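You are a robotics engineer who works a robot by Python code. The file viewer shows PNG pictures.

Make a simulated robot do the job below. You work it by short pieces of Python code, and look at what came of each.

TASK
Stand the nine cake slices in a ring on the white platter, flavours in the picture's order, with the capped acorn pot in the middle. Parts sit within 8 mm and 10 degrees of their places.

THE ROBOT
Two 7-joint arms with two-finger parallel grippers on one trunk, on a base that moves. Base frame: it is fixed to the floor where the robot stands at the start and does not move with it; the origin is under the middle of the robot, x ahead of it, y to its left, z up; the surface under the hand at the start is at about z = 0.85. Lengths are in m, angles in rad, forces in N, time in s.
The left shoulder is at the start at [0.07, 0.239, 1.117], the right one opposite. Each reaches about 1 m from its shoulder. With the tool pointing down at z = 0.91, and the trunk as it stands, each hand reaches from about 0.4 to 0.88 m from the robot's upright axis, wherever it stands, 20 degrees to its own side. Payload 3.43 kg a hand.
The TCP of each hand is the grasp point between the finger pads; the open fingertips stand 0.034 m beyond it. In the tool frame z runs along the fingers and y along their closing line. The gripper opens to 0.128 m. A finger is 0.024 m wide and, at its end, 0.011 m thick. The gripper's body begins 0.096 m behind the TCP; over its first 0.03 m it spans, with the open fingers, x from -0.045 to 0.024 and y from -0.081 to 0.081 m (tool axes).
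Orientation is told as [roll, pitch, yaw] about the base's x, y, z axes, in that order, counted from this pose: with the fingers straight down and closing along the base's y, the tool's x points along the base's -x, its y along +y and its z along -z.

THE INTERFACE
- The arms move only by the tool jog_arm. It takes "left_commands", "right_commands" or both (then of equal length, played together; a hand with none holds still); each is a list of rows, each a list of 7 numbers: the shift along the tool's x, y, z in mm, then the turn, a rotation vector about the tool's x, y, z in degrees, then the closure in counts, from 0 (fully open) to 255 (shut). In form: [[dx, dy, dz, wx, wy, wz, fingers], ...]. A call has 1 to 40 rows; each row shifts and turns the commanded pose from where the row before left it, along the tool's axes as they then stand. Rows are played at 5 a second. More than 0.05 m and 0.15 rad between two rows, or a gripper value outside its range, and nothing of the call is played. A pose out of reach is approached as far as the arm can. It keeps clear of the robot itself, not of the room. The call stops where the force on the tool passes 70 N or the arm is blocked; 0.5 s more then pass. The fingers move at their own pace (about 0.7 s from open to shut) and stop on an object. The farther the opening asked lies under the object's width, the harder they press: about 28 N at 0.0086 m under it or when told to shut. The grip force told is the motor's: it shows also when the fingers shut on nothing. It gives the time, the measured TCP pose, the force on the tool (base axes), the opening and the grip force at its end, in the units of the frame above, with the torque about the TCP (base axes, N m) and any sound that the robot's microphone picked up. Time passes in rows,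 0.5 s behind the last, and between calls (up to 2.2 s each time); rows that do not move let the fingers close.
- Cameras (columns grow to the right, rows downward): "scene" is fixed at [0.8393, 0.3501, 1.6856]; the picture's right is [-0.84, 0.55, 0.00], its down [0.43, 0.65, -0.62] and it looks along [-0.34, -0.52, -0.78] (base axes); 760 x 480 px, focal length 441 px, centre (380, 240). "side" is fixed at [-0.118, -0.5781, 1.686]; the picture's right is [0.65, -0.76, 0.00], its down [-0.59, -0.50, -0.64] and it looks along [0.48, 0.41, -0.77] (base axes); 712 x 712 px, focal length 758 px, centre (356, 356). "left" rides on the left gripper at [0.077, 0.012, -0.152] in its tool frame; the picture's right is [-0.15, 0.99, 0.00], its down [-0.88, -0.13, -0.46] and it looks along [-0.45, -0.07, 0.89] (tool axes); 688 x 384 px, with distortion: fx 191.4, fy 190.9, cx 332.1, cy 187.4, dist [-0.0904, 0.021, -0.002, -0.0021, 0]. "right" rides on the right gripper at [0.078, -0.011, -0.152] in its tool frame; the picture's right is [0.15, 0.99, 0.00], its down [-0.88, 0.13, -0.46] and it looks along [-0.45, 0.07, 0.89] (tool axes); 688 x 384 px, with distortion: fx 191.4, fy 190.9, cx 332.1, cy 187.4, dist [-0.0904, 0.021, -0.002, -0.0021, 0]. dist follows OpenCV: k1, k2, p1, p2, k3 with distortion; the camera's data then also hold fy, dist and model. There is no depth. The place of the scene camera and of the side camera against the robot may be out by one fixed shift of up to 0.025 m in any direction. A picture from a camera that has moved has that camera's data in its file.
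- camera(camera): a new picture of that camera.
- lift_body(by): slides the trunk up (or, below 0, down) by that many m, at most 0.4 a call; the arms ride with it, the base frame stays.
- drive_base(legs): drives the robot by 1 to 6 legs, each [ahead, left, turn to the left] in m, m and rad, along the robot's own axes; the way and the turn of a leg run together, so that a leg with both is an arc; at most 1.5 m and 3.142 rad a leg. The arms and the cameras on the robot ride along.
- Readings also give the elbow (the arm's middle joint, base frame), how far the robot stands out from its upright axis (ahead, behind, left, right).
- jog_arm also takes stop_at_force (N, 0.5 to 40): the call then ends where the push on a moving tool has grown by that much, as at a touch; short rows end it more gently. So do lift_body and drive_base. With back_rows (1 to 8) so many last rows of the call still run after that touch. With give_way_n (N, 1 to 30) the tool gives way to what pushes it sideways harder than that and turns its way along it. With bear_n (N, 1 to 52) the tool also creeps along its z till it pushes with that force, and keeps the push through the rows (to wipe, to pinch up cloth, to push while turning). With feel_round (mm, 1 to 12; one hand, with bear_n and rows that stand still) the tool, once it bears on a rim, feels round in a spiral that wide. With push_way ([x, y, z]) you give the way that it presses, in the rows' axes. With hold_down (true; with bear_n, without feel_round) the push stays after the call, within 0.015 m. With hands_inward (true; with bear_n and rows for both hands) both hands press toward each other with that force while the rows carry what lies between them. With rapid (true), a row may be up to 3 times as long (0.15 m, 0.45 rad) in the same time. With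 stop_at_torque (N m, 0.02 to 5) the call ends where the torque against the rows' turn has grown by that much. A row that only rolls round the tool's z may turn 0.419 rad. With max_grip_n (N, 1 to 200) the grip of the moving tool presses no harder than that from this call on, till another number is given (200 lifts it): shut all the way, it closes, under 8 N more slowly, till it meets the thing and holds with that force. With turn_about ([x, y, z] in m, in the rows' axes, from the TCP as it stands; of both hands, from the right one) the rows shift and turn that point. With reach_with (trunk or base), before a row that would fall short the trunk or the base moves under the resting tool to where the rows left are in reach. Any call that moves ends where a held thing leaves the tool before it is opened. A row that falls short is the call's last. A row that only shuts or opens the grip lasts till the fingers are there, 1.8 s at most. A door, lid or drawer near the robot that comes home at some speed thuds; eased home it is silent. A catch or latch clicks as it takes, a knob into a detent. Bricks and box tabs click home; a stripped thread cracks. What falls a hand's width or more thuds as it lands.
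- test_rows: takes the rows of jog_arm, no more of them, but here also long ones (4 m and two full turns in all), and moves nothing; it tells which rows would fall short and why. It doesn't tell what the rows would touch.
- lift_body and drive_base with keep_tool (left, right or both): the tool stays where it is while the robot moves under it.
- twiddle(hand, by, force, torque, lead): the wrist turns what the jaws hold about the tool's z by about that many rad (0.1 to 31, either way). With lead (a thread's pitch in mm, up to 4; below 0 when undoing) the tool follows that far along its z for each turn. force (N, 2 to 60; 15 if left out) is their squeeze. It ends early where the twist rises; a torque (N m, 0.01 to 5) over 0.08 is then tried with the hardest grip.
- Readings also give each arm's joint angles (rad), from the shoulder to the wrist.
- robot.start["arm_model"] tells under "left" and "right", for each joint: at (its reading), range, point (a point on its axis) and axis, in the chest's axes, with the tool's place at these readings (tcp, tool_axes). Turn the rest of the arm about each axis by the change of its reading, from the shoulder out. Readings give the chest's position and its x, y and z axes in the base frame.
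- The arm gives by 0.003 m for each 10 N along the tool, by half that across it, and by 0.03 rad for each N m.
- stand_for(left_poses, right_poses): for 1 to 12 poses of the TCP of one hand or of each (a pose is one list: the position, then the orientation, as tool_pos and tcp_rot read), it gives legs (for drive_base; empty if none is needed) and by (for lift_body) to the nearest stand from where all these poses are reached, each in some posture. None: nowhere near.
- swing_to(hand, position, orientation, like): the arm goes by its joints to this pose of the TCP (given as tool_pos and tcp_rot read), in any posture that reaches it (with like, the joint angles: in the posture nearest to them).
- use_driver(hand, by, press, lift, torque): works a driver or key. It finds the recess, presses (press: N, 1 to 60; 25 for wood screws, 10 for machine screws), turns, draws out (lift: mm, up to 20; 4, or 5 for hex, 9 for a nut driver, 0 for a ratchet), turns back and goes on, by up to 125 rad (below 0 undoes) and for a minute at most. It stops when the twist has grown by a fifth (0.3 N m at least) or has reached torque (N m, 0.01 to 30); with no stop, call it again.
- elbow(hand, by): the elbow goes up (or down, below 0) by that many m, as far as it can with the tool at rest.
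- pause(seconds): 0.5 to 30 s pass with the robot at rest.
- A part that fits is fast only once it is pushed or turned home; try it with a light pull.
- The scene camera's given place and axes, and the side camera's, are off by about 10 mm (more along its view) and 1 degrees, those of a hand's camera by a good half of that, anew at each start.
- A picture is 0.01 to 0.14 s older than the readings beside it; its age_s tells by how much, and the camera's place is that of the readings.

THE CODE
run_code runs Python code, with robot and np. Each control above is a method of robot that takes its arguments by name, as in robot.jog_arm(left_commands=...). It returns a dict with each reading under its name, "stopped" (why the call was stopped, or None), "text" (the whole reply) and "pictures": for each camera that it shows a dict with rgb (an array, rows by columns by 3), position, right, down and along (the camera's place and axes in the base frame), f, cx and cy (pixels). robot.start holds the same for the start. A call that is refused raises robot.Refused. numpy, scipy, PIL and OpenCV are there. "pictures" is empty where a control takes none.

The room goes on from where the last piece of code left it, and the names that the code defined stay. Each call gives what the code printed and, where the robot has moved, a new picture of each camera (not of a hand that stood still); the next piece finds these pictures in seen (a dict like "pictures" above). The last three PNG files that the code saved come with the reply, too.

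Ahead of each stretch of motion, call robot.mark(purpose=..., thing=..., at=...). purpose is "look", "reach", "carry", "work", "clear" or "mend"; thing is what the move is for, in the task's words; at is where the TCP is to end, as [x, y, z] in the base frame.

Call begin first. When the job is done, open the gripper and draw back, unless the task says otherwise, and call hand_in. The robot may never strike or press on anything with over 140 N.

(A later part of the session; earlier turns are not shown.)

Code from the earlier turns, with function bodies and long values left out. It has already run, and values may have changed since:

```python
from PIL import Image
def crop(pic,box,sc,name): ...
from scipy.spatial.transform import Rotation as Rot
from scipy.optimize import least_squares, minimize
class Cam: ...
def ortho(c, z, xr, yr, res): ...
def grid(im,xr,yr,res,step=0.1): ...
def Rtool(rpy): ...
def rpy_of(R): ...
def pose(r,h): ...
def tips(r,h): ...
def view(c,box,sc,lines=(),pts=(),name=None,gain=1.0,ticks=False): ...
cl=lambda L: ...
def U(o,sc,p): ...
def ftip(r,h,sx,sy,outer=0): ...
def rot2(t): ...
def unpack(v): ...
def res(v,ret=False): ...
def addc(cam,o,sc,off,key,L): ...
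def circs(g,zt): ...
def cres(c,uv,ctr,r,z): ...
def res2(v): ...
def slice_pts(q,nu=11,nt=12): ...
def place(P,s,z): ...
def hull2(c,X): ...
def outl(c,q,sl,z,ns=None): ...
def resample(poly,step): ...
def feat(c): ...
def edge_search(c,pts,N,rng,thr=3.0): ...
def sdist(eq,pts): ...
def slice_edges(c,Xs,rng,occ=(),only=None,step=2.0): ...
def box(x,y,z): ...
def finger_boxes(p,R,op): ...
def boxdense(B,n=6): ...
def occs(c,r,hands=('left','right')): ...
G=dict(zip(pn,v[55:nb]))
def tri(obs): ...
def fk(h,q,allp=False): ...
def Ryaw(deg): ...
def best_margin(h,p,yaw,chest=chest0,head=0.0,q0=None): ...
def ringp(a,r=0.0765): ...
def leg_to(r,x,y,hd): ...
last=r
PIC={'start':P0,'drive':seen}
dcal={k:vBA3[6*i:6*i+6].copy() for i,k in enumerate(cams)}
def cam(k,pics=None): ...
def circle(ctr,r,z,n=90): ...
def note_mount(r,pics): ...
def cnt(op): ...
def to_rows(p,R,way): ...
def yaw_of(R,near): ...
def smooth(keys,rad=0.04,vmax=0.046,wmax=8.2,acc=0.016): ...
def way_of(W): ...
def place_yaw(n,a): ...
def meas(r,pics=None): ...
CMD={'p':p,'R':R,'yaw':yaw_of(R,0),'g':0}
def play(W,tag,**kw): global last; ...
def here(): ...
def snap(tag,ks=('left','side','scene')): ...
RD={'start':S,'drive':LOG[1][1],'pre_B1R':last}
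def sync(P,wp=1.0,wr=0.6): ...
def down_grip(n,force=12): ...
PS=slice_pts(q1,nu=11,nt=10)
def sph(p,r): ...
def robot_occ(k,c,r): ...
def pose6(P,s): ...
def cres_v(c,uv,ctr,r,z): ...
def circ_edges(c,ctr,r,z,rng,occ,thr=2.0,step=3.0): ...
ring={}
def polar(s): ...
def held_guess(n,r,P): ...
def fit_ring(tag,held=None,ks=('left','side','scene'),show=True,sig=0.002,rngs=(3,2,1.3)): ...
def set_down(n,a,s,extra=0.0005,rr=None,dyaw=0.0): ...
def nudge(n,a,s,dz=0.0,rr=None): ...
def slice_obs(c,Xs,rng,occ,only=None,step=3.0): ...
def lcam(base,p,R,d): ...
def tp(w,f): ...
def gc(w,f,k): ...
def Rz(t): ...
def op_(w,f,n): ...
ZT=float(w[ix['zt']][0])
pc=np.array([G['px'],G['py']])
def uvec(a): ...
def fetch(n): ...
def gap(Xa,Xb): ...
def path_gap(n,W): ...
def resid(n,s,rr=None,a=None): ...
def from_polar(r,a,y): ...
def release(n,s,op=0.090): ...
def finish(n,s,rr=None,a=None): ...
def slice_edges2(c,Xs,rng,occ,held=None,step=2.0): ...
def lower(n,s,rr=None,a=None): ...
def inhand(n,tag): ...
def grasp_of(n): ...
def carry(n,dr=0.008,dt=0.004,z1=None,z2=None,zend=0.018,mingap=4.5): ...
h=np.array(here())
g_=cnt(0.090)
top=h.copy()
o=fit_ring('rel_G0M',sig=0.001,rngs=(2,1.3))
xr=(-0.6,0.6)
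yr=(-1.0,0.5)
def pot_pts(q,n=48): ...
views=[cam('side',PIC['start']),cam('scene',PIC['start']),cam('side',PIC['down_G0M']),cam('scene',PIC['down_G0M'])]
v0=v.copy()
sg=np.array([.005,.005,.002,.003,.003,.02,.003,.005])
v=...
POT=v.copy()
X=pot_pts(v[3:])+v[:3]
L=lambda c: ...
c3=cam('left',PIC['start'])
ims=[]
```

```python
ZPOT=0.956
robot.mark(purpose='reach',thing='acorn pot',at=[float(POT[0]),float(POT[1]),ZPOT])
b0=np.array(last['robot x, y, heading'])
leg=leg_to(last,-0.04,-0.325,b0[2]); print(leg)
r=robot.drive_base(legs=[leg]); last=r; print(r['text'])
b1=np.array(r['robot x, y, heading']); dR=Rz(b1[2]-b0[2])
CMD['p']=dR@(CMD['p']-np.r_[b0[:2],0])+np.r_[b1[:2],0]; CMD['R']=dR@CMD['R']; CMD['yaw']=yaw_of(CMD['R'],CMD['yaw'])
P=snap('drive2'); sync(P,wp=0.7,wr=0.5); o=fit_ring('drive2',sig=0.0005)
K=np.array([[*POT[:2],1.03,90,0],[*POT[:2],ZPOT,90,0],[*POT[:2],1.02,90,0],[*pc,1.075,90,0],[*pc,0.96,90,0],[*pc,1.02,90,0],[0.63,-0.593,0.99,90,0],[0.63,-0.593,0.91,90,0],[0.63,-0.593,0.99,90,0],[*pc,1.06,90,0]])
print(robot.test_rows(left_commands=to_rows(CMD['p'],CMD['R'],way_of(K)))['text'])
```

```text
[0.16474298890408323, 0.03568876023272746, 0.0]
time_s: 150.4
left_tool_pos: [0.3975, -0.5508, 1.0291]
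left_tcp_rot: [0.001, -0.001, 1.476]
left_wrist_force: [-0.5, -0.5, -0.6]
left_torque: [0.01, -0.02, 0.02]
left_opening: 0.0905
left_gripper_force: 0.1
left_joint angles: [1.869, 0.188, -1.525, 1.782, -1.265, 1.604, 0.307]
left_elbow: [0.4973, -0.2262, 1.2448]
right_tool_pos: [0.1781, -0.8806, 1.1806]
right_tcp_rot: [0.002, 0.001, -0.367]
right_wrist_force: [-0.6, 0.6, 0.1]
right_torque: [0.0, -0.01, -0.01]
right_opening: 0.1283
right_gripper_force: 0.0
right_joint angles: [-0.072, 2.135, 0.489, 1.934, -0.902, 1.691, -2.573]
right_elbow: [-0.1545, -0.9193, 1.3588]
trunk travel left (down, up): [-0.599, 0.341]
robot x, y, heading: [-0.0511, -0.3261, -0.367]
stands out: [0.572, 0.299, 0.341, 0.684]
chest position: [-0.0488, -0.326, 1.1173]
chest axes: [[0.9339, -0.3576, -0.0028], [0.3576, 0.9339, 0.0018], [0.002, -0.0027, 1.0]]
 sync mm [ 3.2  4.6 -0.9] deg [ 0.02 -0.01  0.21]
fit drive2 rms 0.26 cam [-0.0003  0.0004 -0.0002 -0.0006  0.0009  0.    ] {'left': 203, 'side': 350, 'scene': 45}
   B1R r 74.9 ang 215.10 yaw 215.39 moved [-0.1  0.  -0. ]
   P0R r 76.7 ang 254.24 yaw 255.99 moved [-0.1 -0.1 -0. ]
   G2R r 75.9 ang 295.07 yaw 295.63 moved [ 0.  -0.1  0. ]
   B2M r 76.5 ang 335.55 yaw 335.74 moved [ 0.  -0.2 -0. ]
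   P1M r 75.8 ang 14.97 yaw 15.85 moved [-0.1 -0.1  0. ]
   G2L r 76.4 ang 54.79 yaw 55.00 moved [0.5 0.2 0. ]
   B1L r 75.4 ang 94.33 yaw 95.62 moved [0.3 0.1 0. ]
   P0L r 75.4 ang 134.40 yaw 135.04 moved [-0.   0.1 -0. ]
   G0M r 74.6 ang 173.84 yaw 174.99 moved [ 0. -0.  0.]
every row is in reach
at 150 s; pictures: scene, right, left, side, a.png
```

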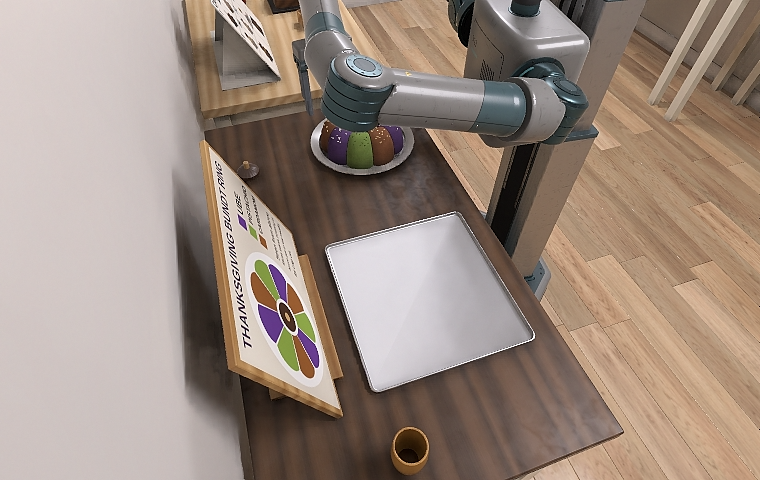

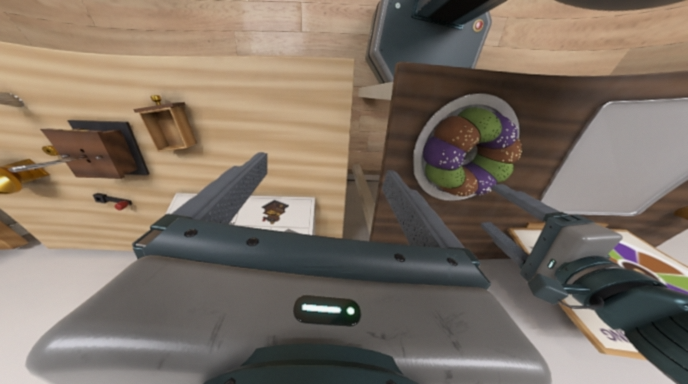

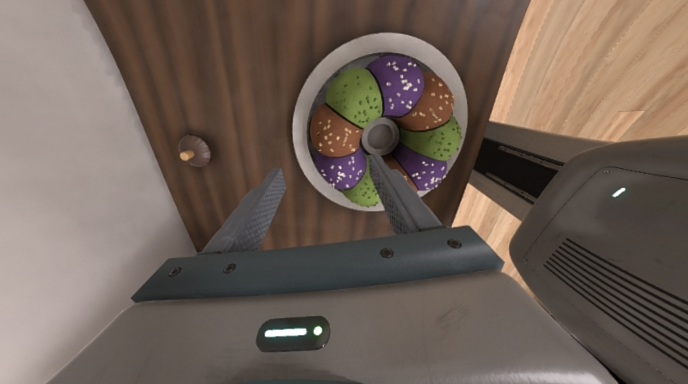

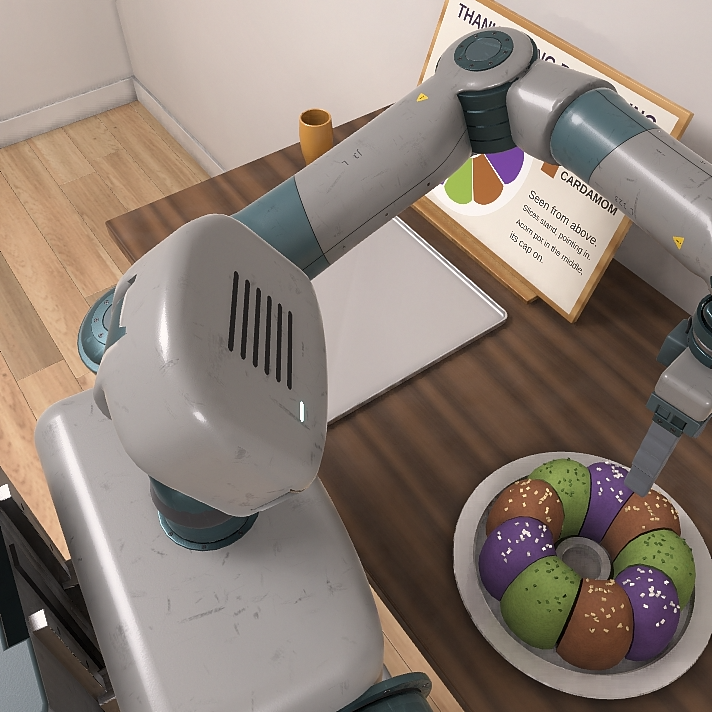

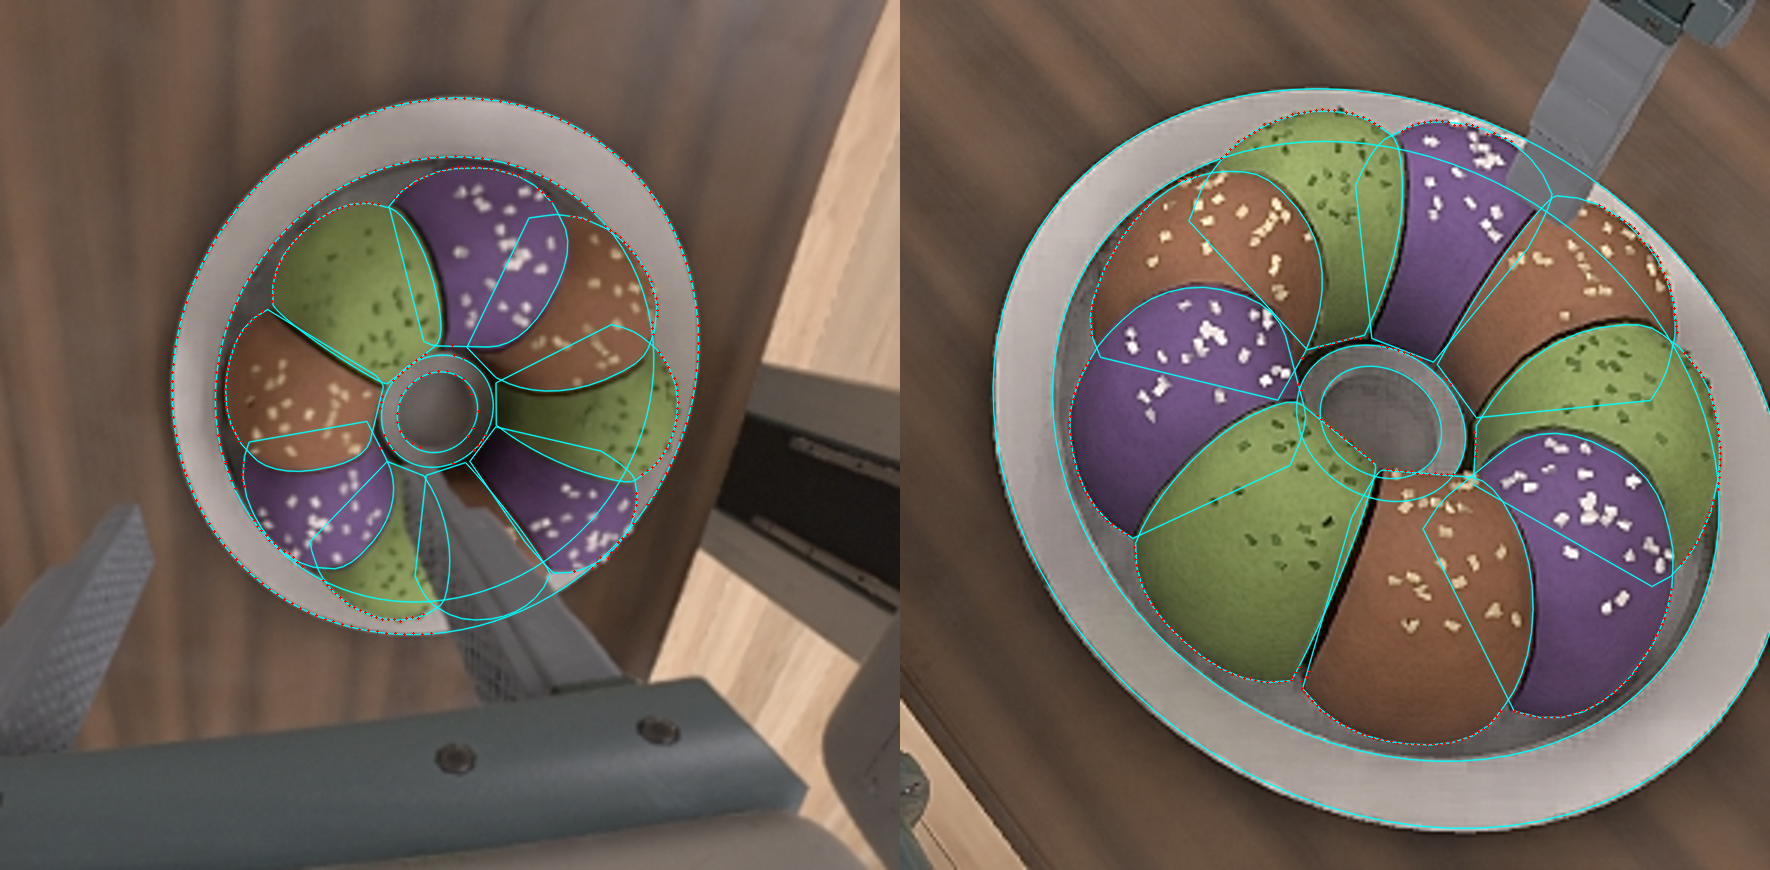

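```python
h=here(); OPP=cnt(0.085)
W=smooth([h,[*POT[:2],1.03,90,OPP],[*POT[:2],0.993,90,OPP]],rad=0.03,acc=0.007)
r=play(W,'pre_pot'); P=snap('pre_pot')
def fit_pot(tag,guess,ks=('left','side','scene'),sg0=(.003,.003,.0005,.002,.002),dl=None,extra_occ=None,name='a.png',shape=None):
    P=PIC[tag]; r=RD[tag]; C={k:cam(k,P) for k in ks}; shp=POT[3:] if shape is None else shape
    C['left']=lcam(Cam(P['left']),*meas(r,P),dcal['left']) if dl is None else C['left'].adj(dl)
    X0=pot_pts(shp); v0=np.r_[guess,0,0]; v=v0.copy(); sg=np.array(sg0)
    Xof=lambda v:X0@Rot.from_rotvec([v[3],v[4],0]).as_matrix().T+v[:3]
    OC={k:robot_occ(k,C[k],r)+([hull2(C[k],x)[1] for x in extra_occ] if extra_occ else []) for k in ks}
    for rng in (3,2,1.2):
        E={k:slice_edges2(C[k],{'p':Xof(v)},rng,OC[k],step=1.5)['p'] for k in ks}
        so=least_squares(lambda v:np.concatenate([(v-v0)/sg*2]+[sdist(hull2(C[k],Xof(v))[1],E[k])/0.5 for k in ks if len(E[k])]),v,loss='soft_l1',x_scale=sg); v=so.x
    X=Xof(v); ims=[]
    for k in ks:
        u=C[k].proj(X.mean((0,1))); bx=(int(u[0]-50),int(u[1]-50),int(u[0]-50)+100,int(u[1]-50)+100)
        ims.append(view(C[k],bx,6,[cl(hull2(C[k],X)[2]),cl(X[-1])],gain=1.3))
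    if name: Image.fromarray(np.hstack(ims)).save(name)
    print('pot fit',ks,v,'rms',np.sqrt(np.mean(so.fun**2))*.5,{k:len(E[k]) for k in ks}); return v
v1=fit_pot('pre_pot',POT[:3],ks=('left',),name='b.png'); v2=fit_pot('pre_pot',POT[:3]); print(meas(last,P)[0])
```

```text
pre_pot 23 rows; stopped: None | pos [0.6824 0.2064 0.9922] err mm [ 0.9  3.6 -0.8] rot err deg [-0.17  0.06  0.01] | F [0.1, 0.2, -0.8] open 0.0844 grip 0.1 | elbow [0.3528, 0.2214, 1.144] q [1.77, 1.375, -1.494, 1.164, -1.641, 1.834, -1.421] chest [-0.0487, -0.3232, 1.1197]
{"left joints allow a turn about the tool's z of": [1.571, -4.363]}
pot fit ('left',) [ 0.6823  0.2028  0.8497 -0.0006 -0.0001] rms 0.25751825880410856 {'left': 103}
pot fit ('left', 'side', 'scene') [ 0.6822  0.2032  0.8494 -0.0006  0.0003] rms 0.2599886583070881 {'left': 107, 'side': 97, 'scene': 8}
[0.6829 0.2059 0.9917]
at 156 s; pictures: scene, left, side, b.png, a.png
```

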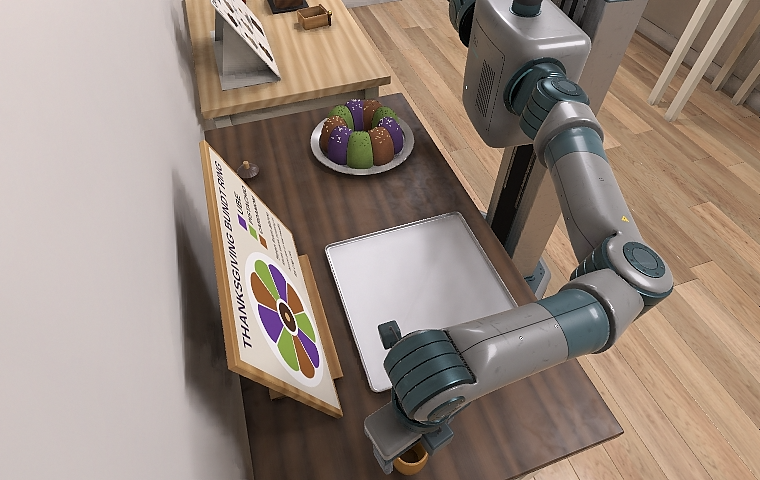

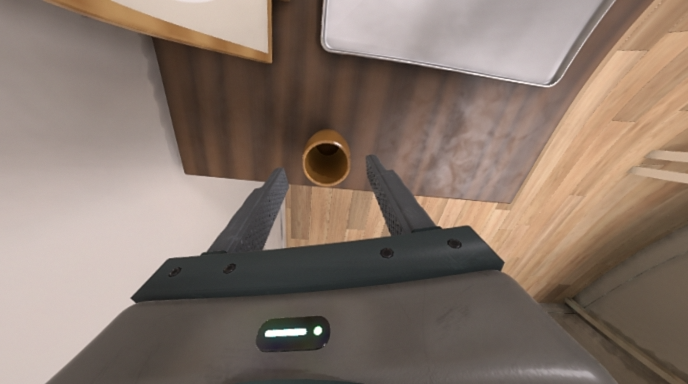

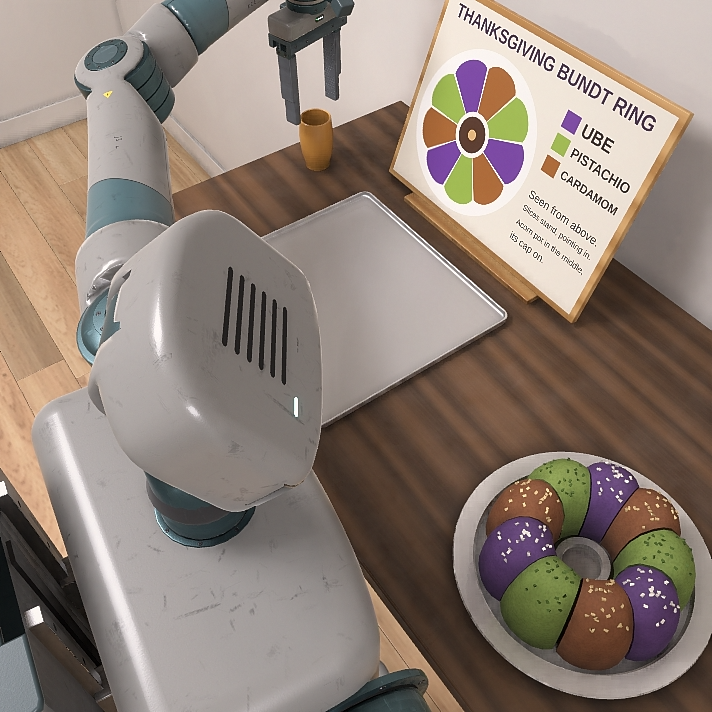

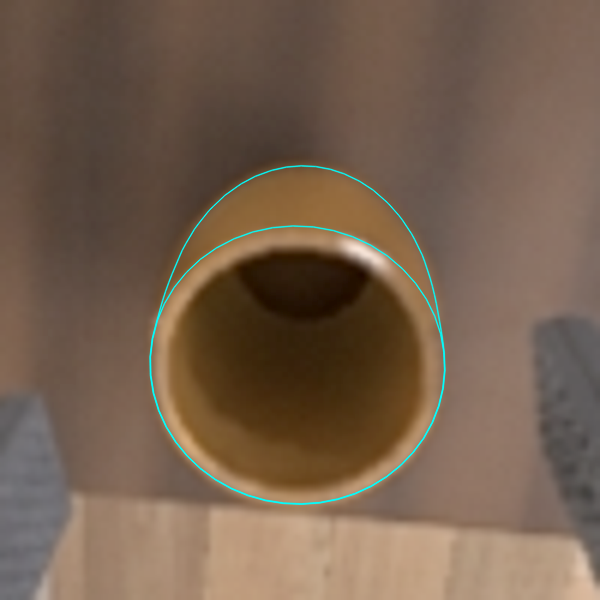

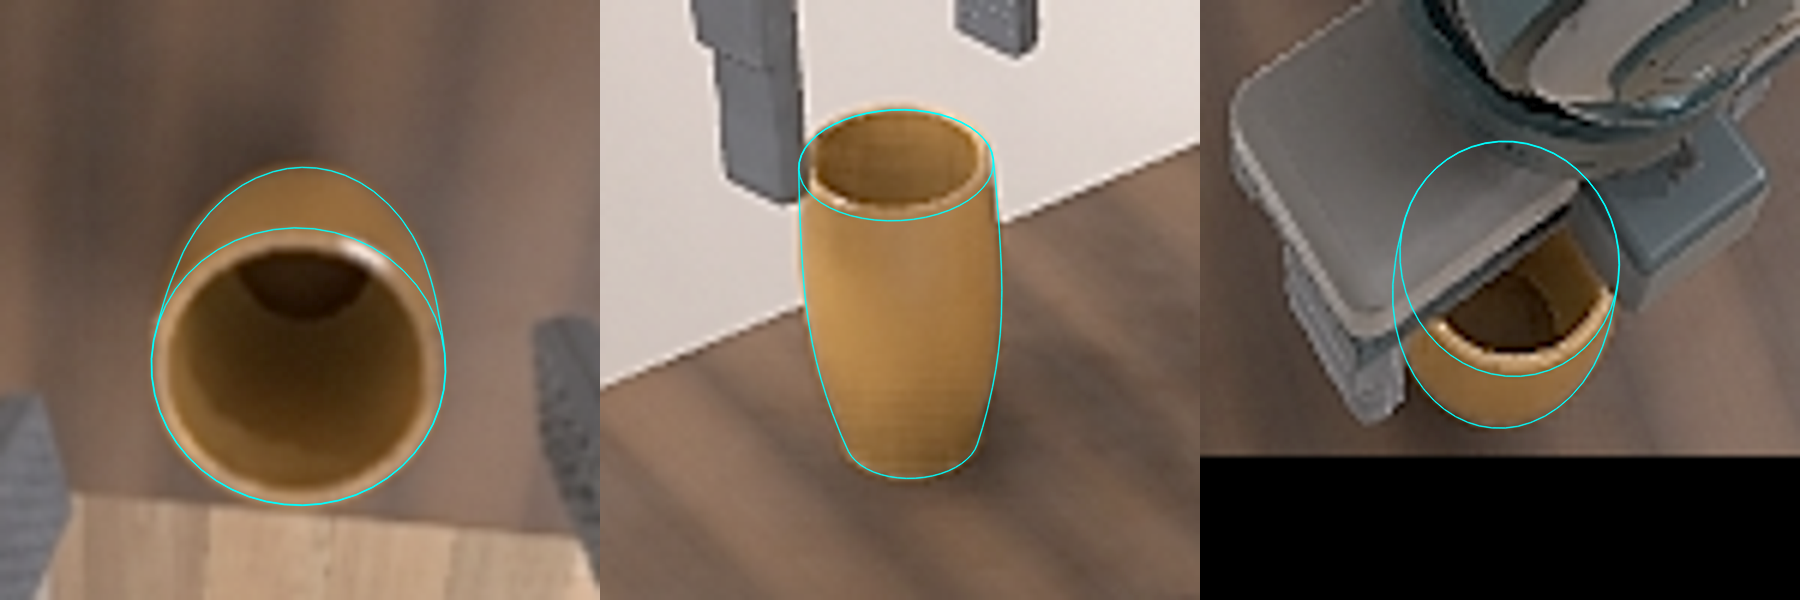

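```python
sync(P,wp=0.8,wr=0.4); POT[:2]=[0.6823,0.2029]; ZPOT=0.955
h=here(); W=smooth([h,[*POT[:2],0.978,90,cnt(0.08)],[*POT[:2],ZPOT,90,cnt(0.074)]],vmax=0.02,acc=0.006)
W=np.vstack([W,W[-1],np.r_[W[-1,:4],255]])
r=play(W,'grip_pot',max_grip_n=16); P=snap('grip_pot'); gp,gR=meas(last,P); print(gp)
vg=fit_pot('grip_pot',POT[:3],ks=('left','side'),name='b.png')
assert r['stopped'] is None and 0.052<r['left_opening']<0.060
ZPP=gp[2]+G['floor']-0.8497
robot.mark(purpose='carry',thing='acorn pot',at=[*map(float,pc),float(ZPP)])
h=here(); t=pc+[0.001,0.002]
W=smooth([h,[h[0],h[1],1.02,90,255],[*t,1.09,90,255],[*t,1.04,90,255]],rad=0.025,vmax=0.04,acc=0.005)
r=play(W,'carry_pot'); P=snap('carry_pot'); print(meas(last,P)[0])
```

```text
sync mm [ 1.4  3.1 -1.3] deg [-0.18  0.07  0.11]
grip_pot 6 rows; stopped: None | pos [0.6826 0.2022 0.9551] err mm [ 0.3 -0.7  0.1] rot err deg [-0.06 -0.11  0.13] | F [0.8, 0.6, 0.6] open 0.0565 grip 16.3 | elbow [0.3503, 0.2262, 1.1358] q [1.693, 1.398, -1.508, 1.208, -1.616, 1.745, -1.398] chest [-0.0489, -0.3232, 1.1197]
{'left_mean force': [-0.02, 0.04, 0.05], 'right_mean force': [0.06, 0.21, -0.23], "left joints allow a turn about the tool's z of": [1.571, -4.363]}
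[0.6824 0.2022 0.9552]
pot fit ('left', 'side') [ 0.6828  0.2035  0.8478  0.0083 -0.    ] rms 0.561920312653201 {'left': 85, 'side': 60}
carry_pot 28 rows; stopped: None | pos [ 0.3117 -0.5355  1.0396] err mm [-1.6 -0.9 -0.4] rot err deg [-0.06  0.06  0.07] | F [-0.1, 0.4, -1.0] open 0.0565 grip 16.8 | elbow [0.4808, -0.239, 1.2824] q [1.96, 0.143, -1.52, 1.965, -1.176, 1.518, 0.62] chest [-0.0483, -0.3259, 1.118]
{"left joints allow a turn about the tool's z of": [3.665, -3.491]}
[ 0.3113 -0.5351  1.0399]
at 166 s; pictures: scene, left, side, b.png
```

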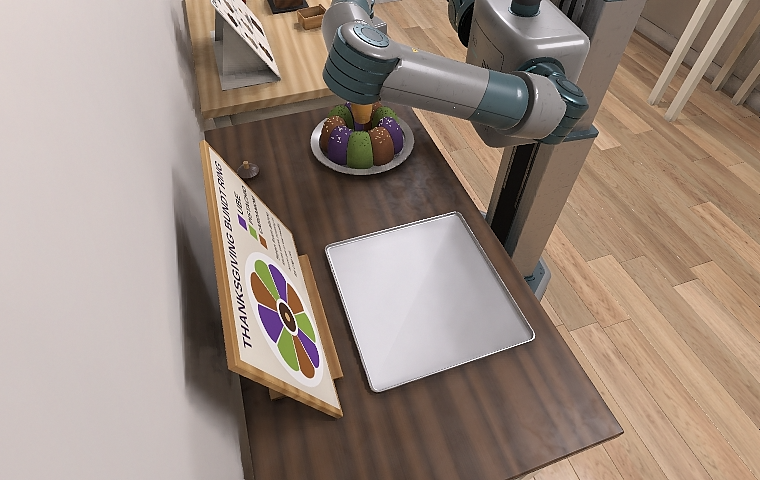

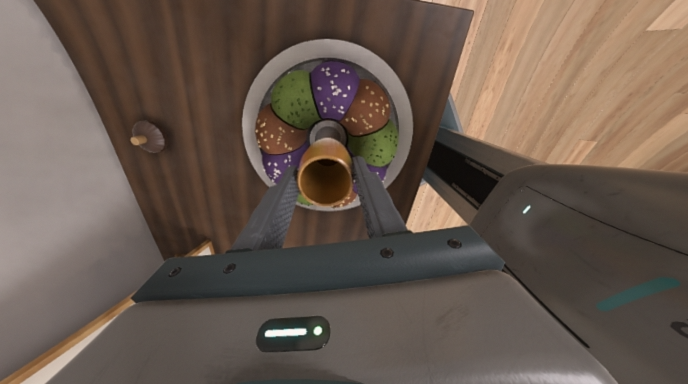

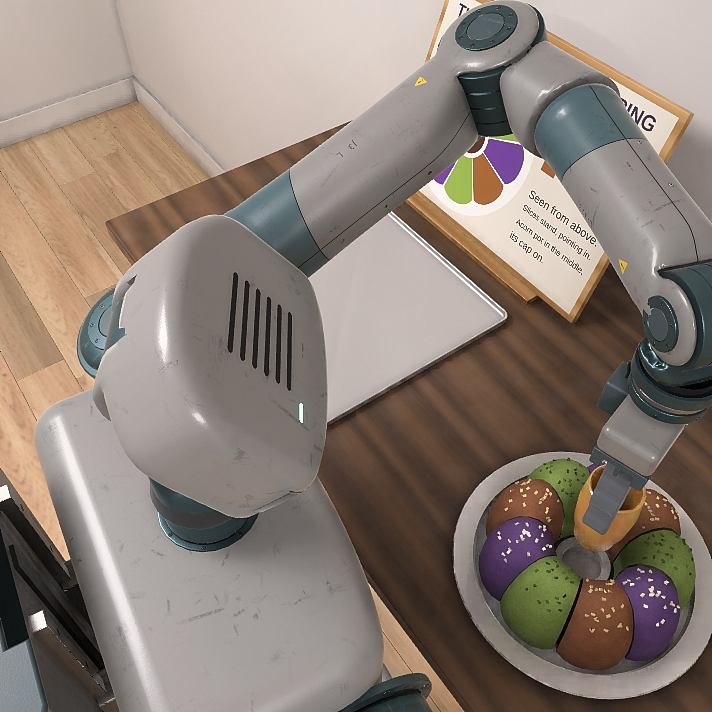

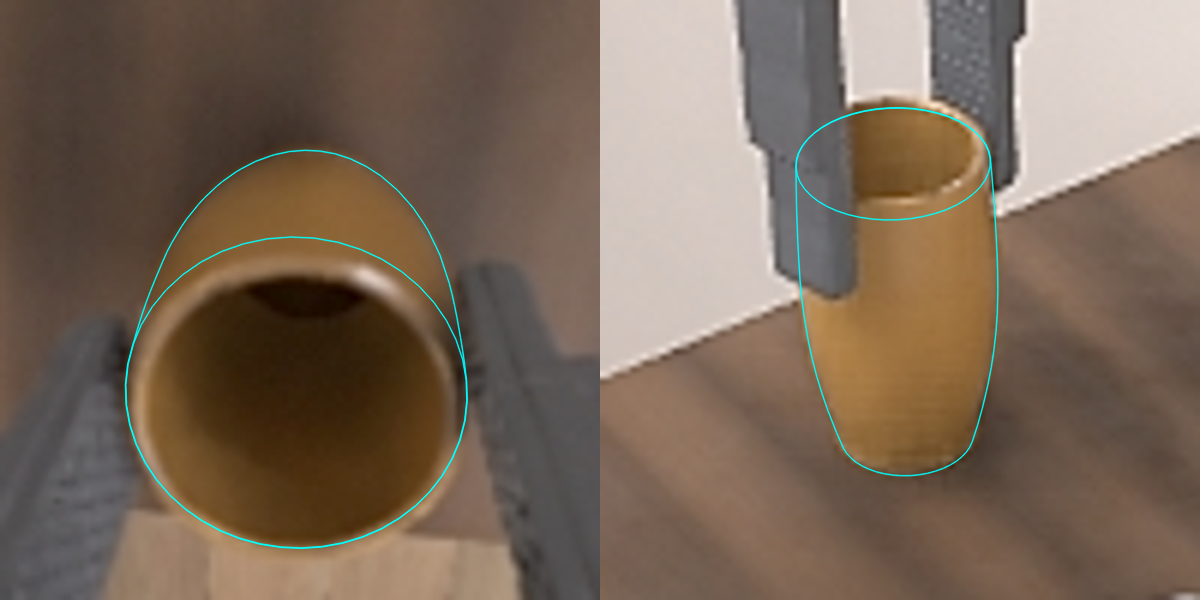

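```python
# refine the shape with the near views, incl. the rim's inner edge
cl_=lcam(Cam(PIC['pre_pot']['left']),*meas(RD['pre_pot'],PIC['pre_pot']),dcal['left'])
vw=views[:2]+[cl_]
v=np.r_[POT[:2],0.8497,0.020,0.0288,0.058,0.0262,0.0945,0.0232]; v0=v.copy(); sg=np.array([.003,.003,.001,.003,.001,.02,.003,.005,.002])
inn=[(cl_,np.array([U((int(cl_.proj((pot_pts(POT[3:])+v1[:3]).mean((0,1)))[0]-50),int(cl_.proj((pot_pts(POT[3:])+v1[:3]).mean((0,1)))[1]-50)),6,p) for p in [(168,370),(205,282),(295,248),(388,283),(424,372),(388,457),(300,489),(205,455)]])),
     (views[1],np.array([U((380,420),8,p) for p in [(120,205),(238,73),(375,210),(248,343)]])),(views[0],np.array([U((276,100),6,p) for p in [(150,108),(238,60),(320,103),(232,150)]]))]
for rng in (2,1.5,1.2):
    X=pot_pts(v[3:])+v[:3]; E=[slice_edges2(c,{'p':X},rng,[],step=1.0)['p'] for c in vw]
    v=least_squares(lambda v:np.concatenate([(v-v0)/sg]+[sdist(hull2(c,pot_pts(v[3:])+v[:3])[1],e)/0.5 for c,e in zip(vw,E)]+[cres_v(c,u,v[:2],v[8],v[2]+v[7])/0.15 for c,u in inn]),v,loss='soft_l1',x_scale=sg).x
print('pot',v); POT=v.copy()
a=view(cam('left',PIC['grip_pot']),(285,130,365,215),7,gain=1.4); b=view(cam('left',PIC['carry_pot']),(285,130,365,215),7,gain=1.4)
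Image.fromarray(np.hstack([a,b])).save('b.png')
p,R=meas(last,P); foot=p+R@(gR.T@(np.r_[gp[0],POT[1],POT[2]]-gp)); print('foot by kinematics',foot,foot[:2]-pc)
vf=fit_pot('carry_pot',foot,sg0=(.003,.003,.001,.01,.01)); print(vf[:2]-pc)
```

```text
pot [0.682  0.2029 0.849  0.0195 0.0285 0.0558 0.0272 0.0938 0.0238]
foot by kinematics [ 0.3109 -0.5343  0.9337] [-0.0014  0.0022]
pot fit ('left', 'side', 'scene') [ 0.3121 -0.5339  0.9322  0.0108 -0.0138] rms 0.4269009477463984 {'left': 87, 'side': 99, 'scene': 22}
[-0.0002  0.0027]
at 166 s; pictures: b.png, a.png
```

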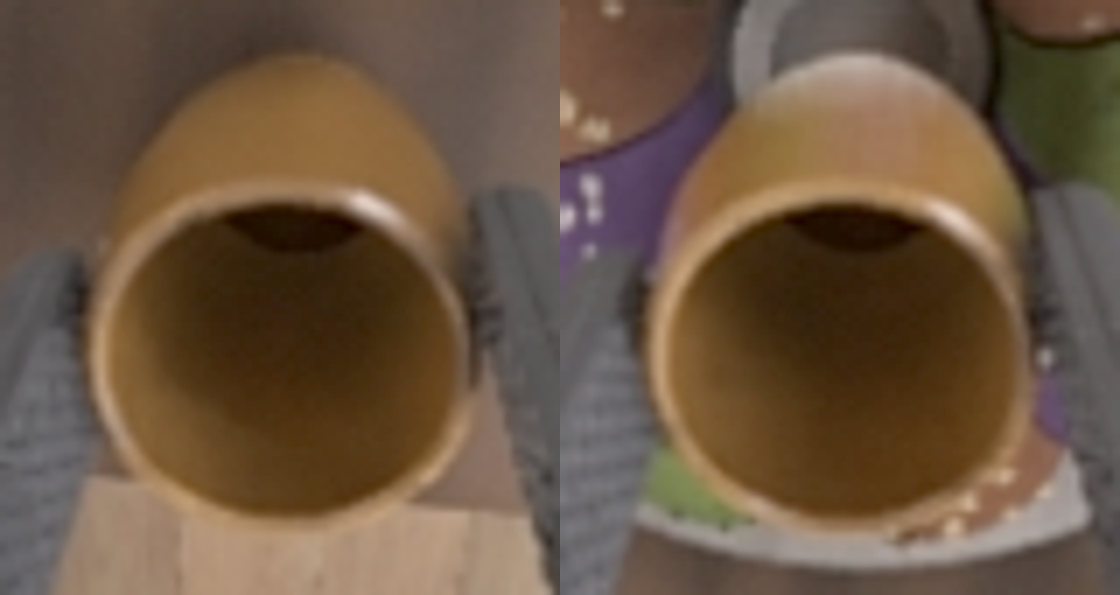

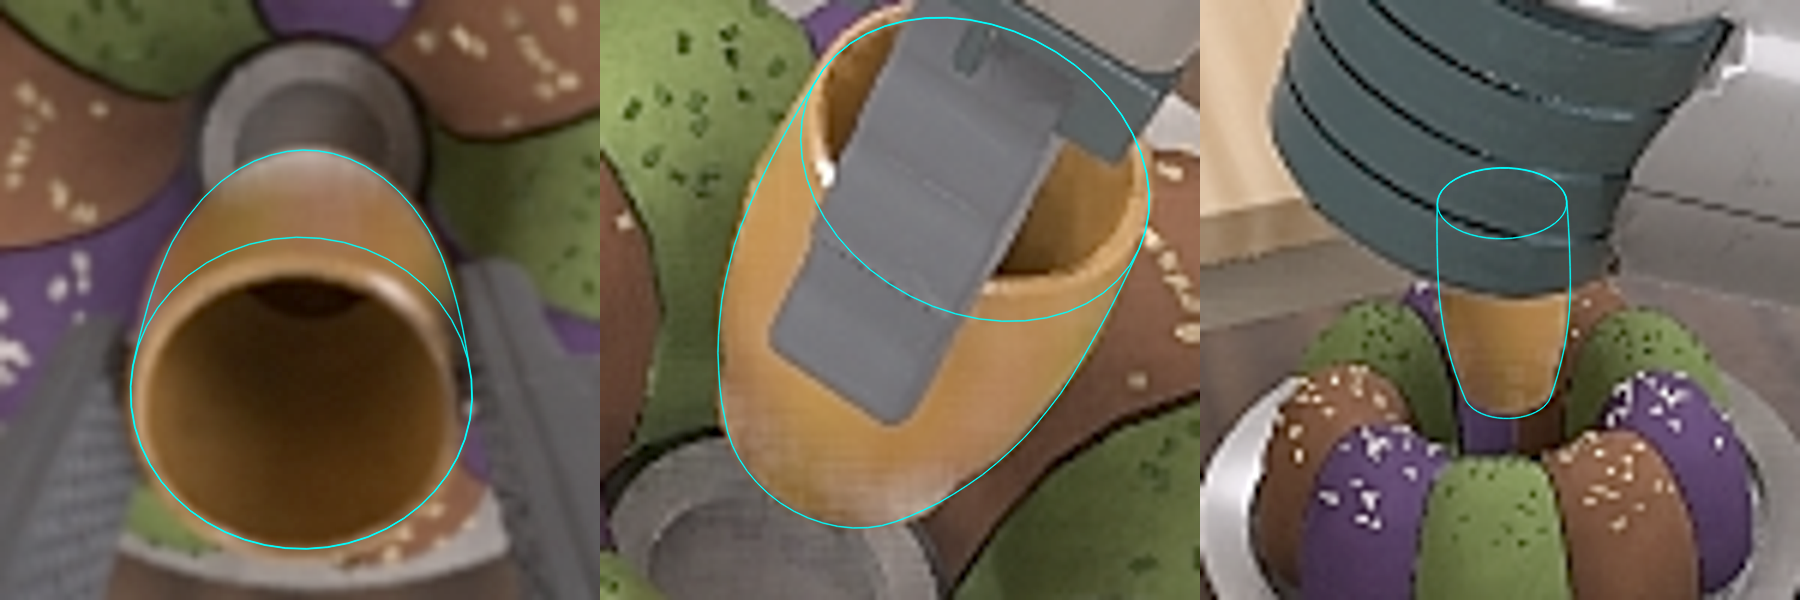

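```python
def left_on_platter(tag):
    P=PIC[tag]; r=RD[tag]; base=Cam(P['left']); feat(base); c0=lcam(base,*meas(r,P),dcal['left']); cs=circs(G,ZT)
    X={n:place(PS,ring[n],G['floor']) for n in ring}; p,R=meas(r,P)
    oc=robot_occ('left',c0,r)+[hull2(c0,pot_pts(POT[3:])*[1.1,1.1,1.03]+[p[0],p[1],max(p[2]-0.106,G['floor']) if 'pot' in tag else G['floor']])[1]]; d=np.zeros(6); sg=np.r_[[.001]*3,[.002]*3]
    for rng in (2,1.2):
        c=c0.adj(d); E=slice_edges2(c,X,rng,oc); oc2=oc+[hull2(c,x)[1] for x in X.values()]; EC={k:circ_edges(c,*cs[k],rng,oc2) for k in ('rim','well')}
        def f(d):
            c=c0.adj(d); return np.concatenate([d/sg*2]+[sdist(hull2(c,X[n])[1],E[n])/0.6 for n in X if len(E[n])]+[cres_v(c,e,np.array(cs[k][0]),*cs[k][1:])/0.6 for k,e in EC.items() if len(e)])
        d=least_squares(f,d,loss='soft_l1',x_scale=sg).x
    c=c0.adj(d); M=c.R@c0.R.T; return c,c.pos+M@(p-c0.pos),M@R
cL,pT,RT=left_on_platter('carry_pot'); print('TCP by platter',pT,np.degrees(rpy_of(RT)))
rimL=np.array([U((285,130),7,np.array(p)-(560,0)) for p in [(666,360),(720,255),(845,205),(965,255),(1018,370),(965,472),(840,518),(715,468)]])
cS=cam('side',P); cN=cam('scene',P); Xc=(pot_pts(POT[3:])@Rot.from_rotvec([vf[3],vf[4],0]).as_matrix().T+vf[:3]).mean((0,1)); u=cS.proj(Xc); oS=(int(u[0]-50),int(u[1]-50))
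rimS=np.array([U(oS,6,np.array(p)-(600,0)) for p in [(890,12),(840,45),(820,100),(830,150),(1005,277),(1070,265),(1120,225),(1137,170)]])
v0=np.r_[foot,0,0,POT[3:]]; v=v0.copy(); sg=np.r_[.003,.003,.001,.006,.006,.002,.0003,.01,.002,.003,.001]
Xof=lambda v:pot_pts(v[5:])@Rot.from_rotvec([v[3],v[4],0]).as_matrix().T+v[:3]
CS={'left':cL,'side':cS,'scene':cN}; OC={k:robot_occ(k,c,last) for k,c in CS.items()}
for rng in (2,1.5,1.2):
    X=Xof(v); E={k:slice_edges2(c,{'p':X},rng,OC[k]+[hull2(c,X[-1])[1]],step=1.0)['p'] for k,c in CS.items()}
    def f(v):
        X=Xof(v); t=X[-1].mean(0)
        return np.concatenate([(v-v0)/sg*2]+[sdist(hull2(c,X)[1],E[k])/0.5 for k,c in CS.items()]+[cres_v(c,u,t[:2],v[10],t[2])/0.15 for c,u in ((cL,rimL),(cS,rimS))])
    so=least_squares(f,v,loss='soft_l1',x_scale=sg); v=so.x
X=Xof(v); print(v,'foot off',v[:2]-pc,'rim',X[-1].mean(0),np.round(so.fun[-16:]*.15,2)); vP=v.copy()
footT=RT.T@(v[:3]-pT); print('foot in tool',footT)
ims=[]
for k,c in CS.items():
    u=c.proj(X.mean((0,1))); bx=(int(u[0]-50),int(u[1]-50),int(u[0]-50)+100,int(u[1]-50)+100); t=X[-1].mean(0)
    ims.append(view(c,bx,6,[cl(hull2(c,X)[2]),circle(t[:2],v[10],t[2])],gain=1.3))
Image.fromarray(np.hstack(ims)).save('a.png')
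```

```text
TCP by platter [ 0.3119 -0.5348  1.0405] [ 0.0517  0.0496 90.1249]
[ 0.3117 -0.5342  0.935  -0.0064  0.0075  0.0206  0.0291  0.0643  0.0264  0.0948  0.0238] foot off [-0.0006  0.0023] rim [ 0.3124 -0.5336  1.0299] [-0.12 -1.34 -0.68 -0.87 -0.09 -0.39 -0.1  -0.06  1.91  2.07  1.18  0.05  0.07  0.03  0.39  0.83]
foot in tool [-0.0007  0.0002  0.1055]
at 166 s; pictures: a.png
```

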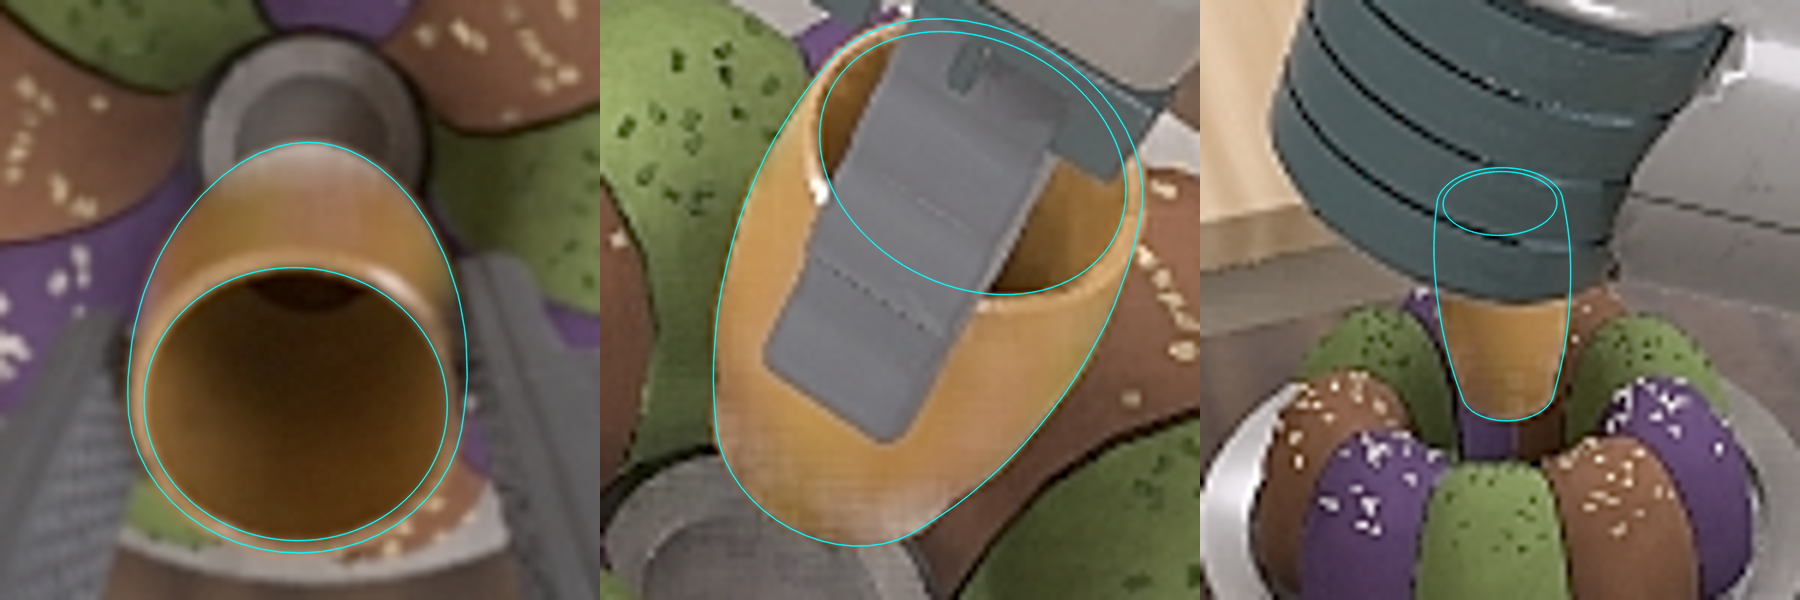

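```python
POT[3:9]=vP[5:11]
h=np.array(here()); d=pc-vP[:2]; dz=vP[2]-G['floor']-0.012
e=h+[d[0],d[1],-dz,0,0]; W=smooth([h,e+[0,0,dz*0.7,0,0],e],rad=0.01,vmax=0.015,acc=0.003)
r=play(W,'in_pot'); P=snap('in_pot'); cL,pT,RT=left_on_platter('in_pot'); ft=pT+RT@footT; print('foot off mm',(ft-np.r_[pc,G['floor']])*1000,np.degrees(rpy_of(RT)))
```

```text
in_pot 6 rows; stopped: None | pos [ 0.3143 -0.5371  0.9776] err mm [ 0.4 -0.2  1.2] rot err deg [-0.06  0.06  0.07] | F [0.2, 0.2, -1.2] open 0.0565 grip 16.8 | elbow [0.4904, -0.252, 1.2518] q [1.881, 0.129, -1.613, 2.012, -1.292, 1.44, 0.656] chest [-0.048, -0.3268, 1.1194]
{"left joints allow a turn about the tool's z of": [3.665, -3.316]}
foot off mm [ 1.0757 -0.1256 11.6567] [ 0.0564  0.0543 90.1264]
at 167 s; pictures: scene, left, side
```

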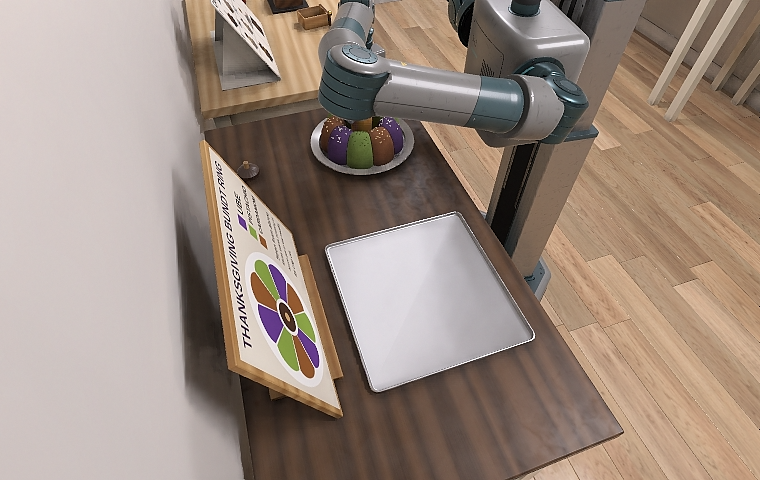

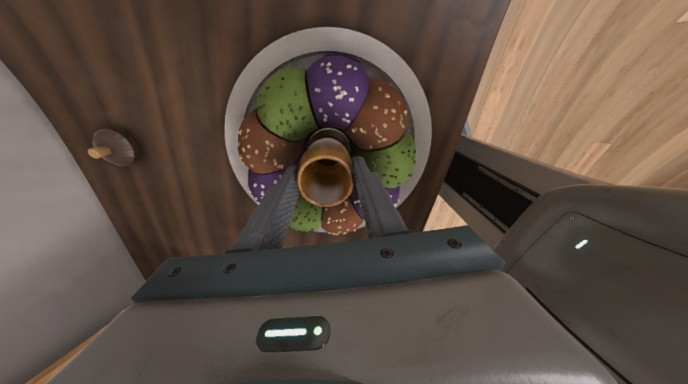

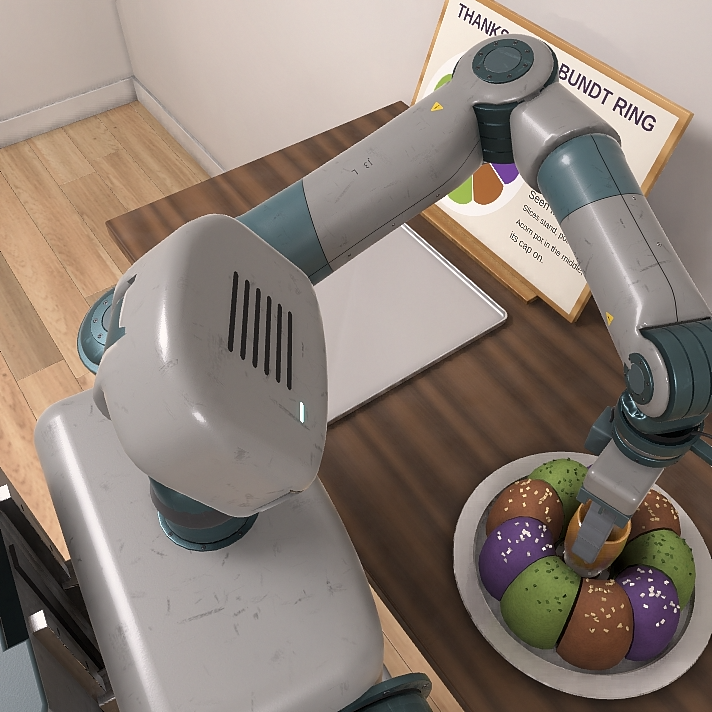

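```python
h=np.array(here()); e=h+[-0.0008,0,-0.0128,0,0]
W=np.array([e+[0,0,z,0,0] for z in (0.0105,0.008,0.0055,0.0035,0.002,0.001,0,0,0)])
r=play(W,'down_pot',stop_at_force=5); P=snap('down_pot'); cL,pT,RT=left_on_platter('down_pot'); ft=pT+RT@footT; print('foot off mm',(ft-np.r_[pc,G['floor']])*1000,np.degrees(rpy_of(RT)),r['left_torque'])
a=view(cam('left',PIC['grip_pot']),(285,120,365,215),7,gain=1.4); b=view(cam('left',P),(285,120,365,215),7,gain=1.4); c=view(cam('side',P),(545,495,640,590),7,gain=1.4)
Image.fromarray(np.hstack([a,b,c])).save('b.png')
```

```text
down_pot 9 rows; stopped: stopped in row 9 (left hand): the force on the tool changed by as much as was asked; the commanded pose now lies on the row's line, as far along as the tool got | pos [ 0.3138 -0.5393  0.9652] err mm [ 0.7 -2.4  1.6] rot err deg [-0.06  0.06  0.07] | F [0.5, 0.3, 0.1] open 0.0565 grip 16.8 | elbow [0.4905, -0.2515, 1.2418] q [1.866, 0.126, -1.627, 2.021, -1.316, 1.428, 0.667] chest [-0.048, -0.3267, 1.1193]
{'left_mean force': [-0.61, 0.24, 3.53], 'right_mean force': [-0.25, 0.28, -0.05], "left joints allow a turn about the tool's z of": [3.665, -3.142], 'stopped in row 9 (left hand)': "the force on the tool changed by as much as was asked; the commanded pose now lies on the row's line, as far along as the tool got"}
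foot off mm [ 0.241  -0.3373  0.1484] [ 0.1303 -0.0044 90.1335] [-0.02, 0.01, 0.0]
at 170 s; pictures: scene, left, side, b.png
```

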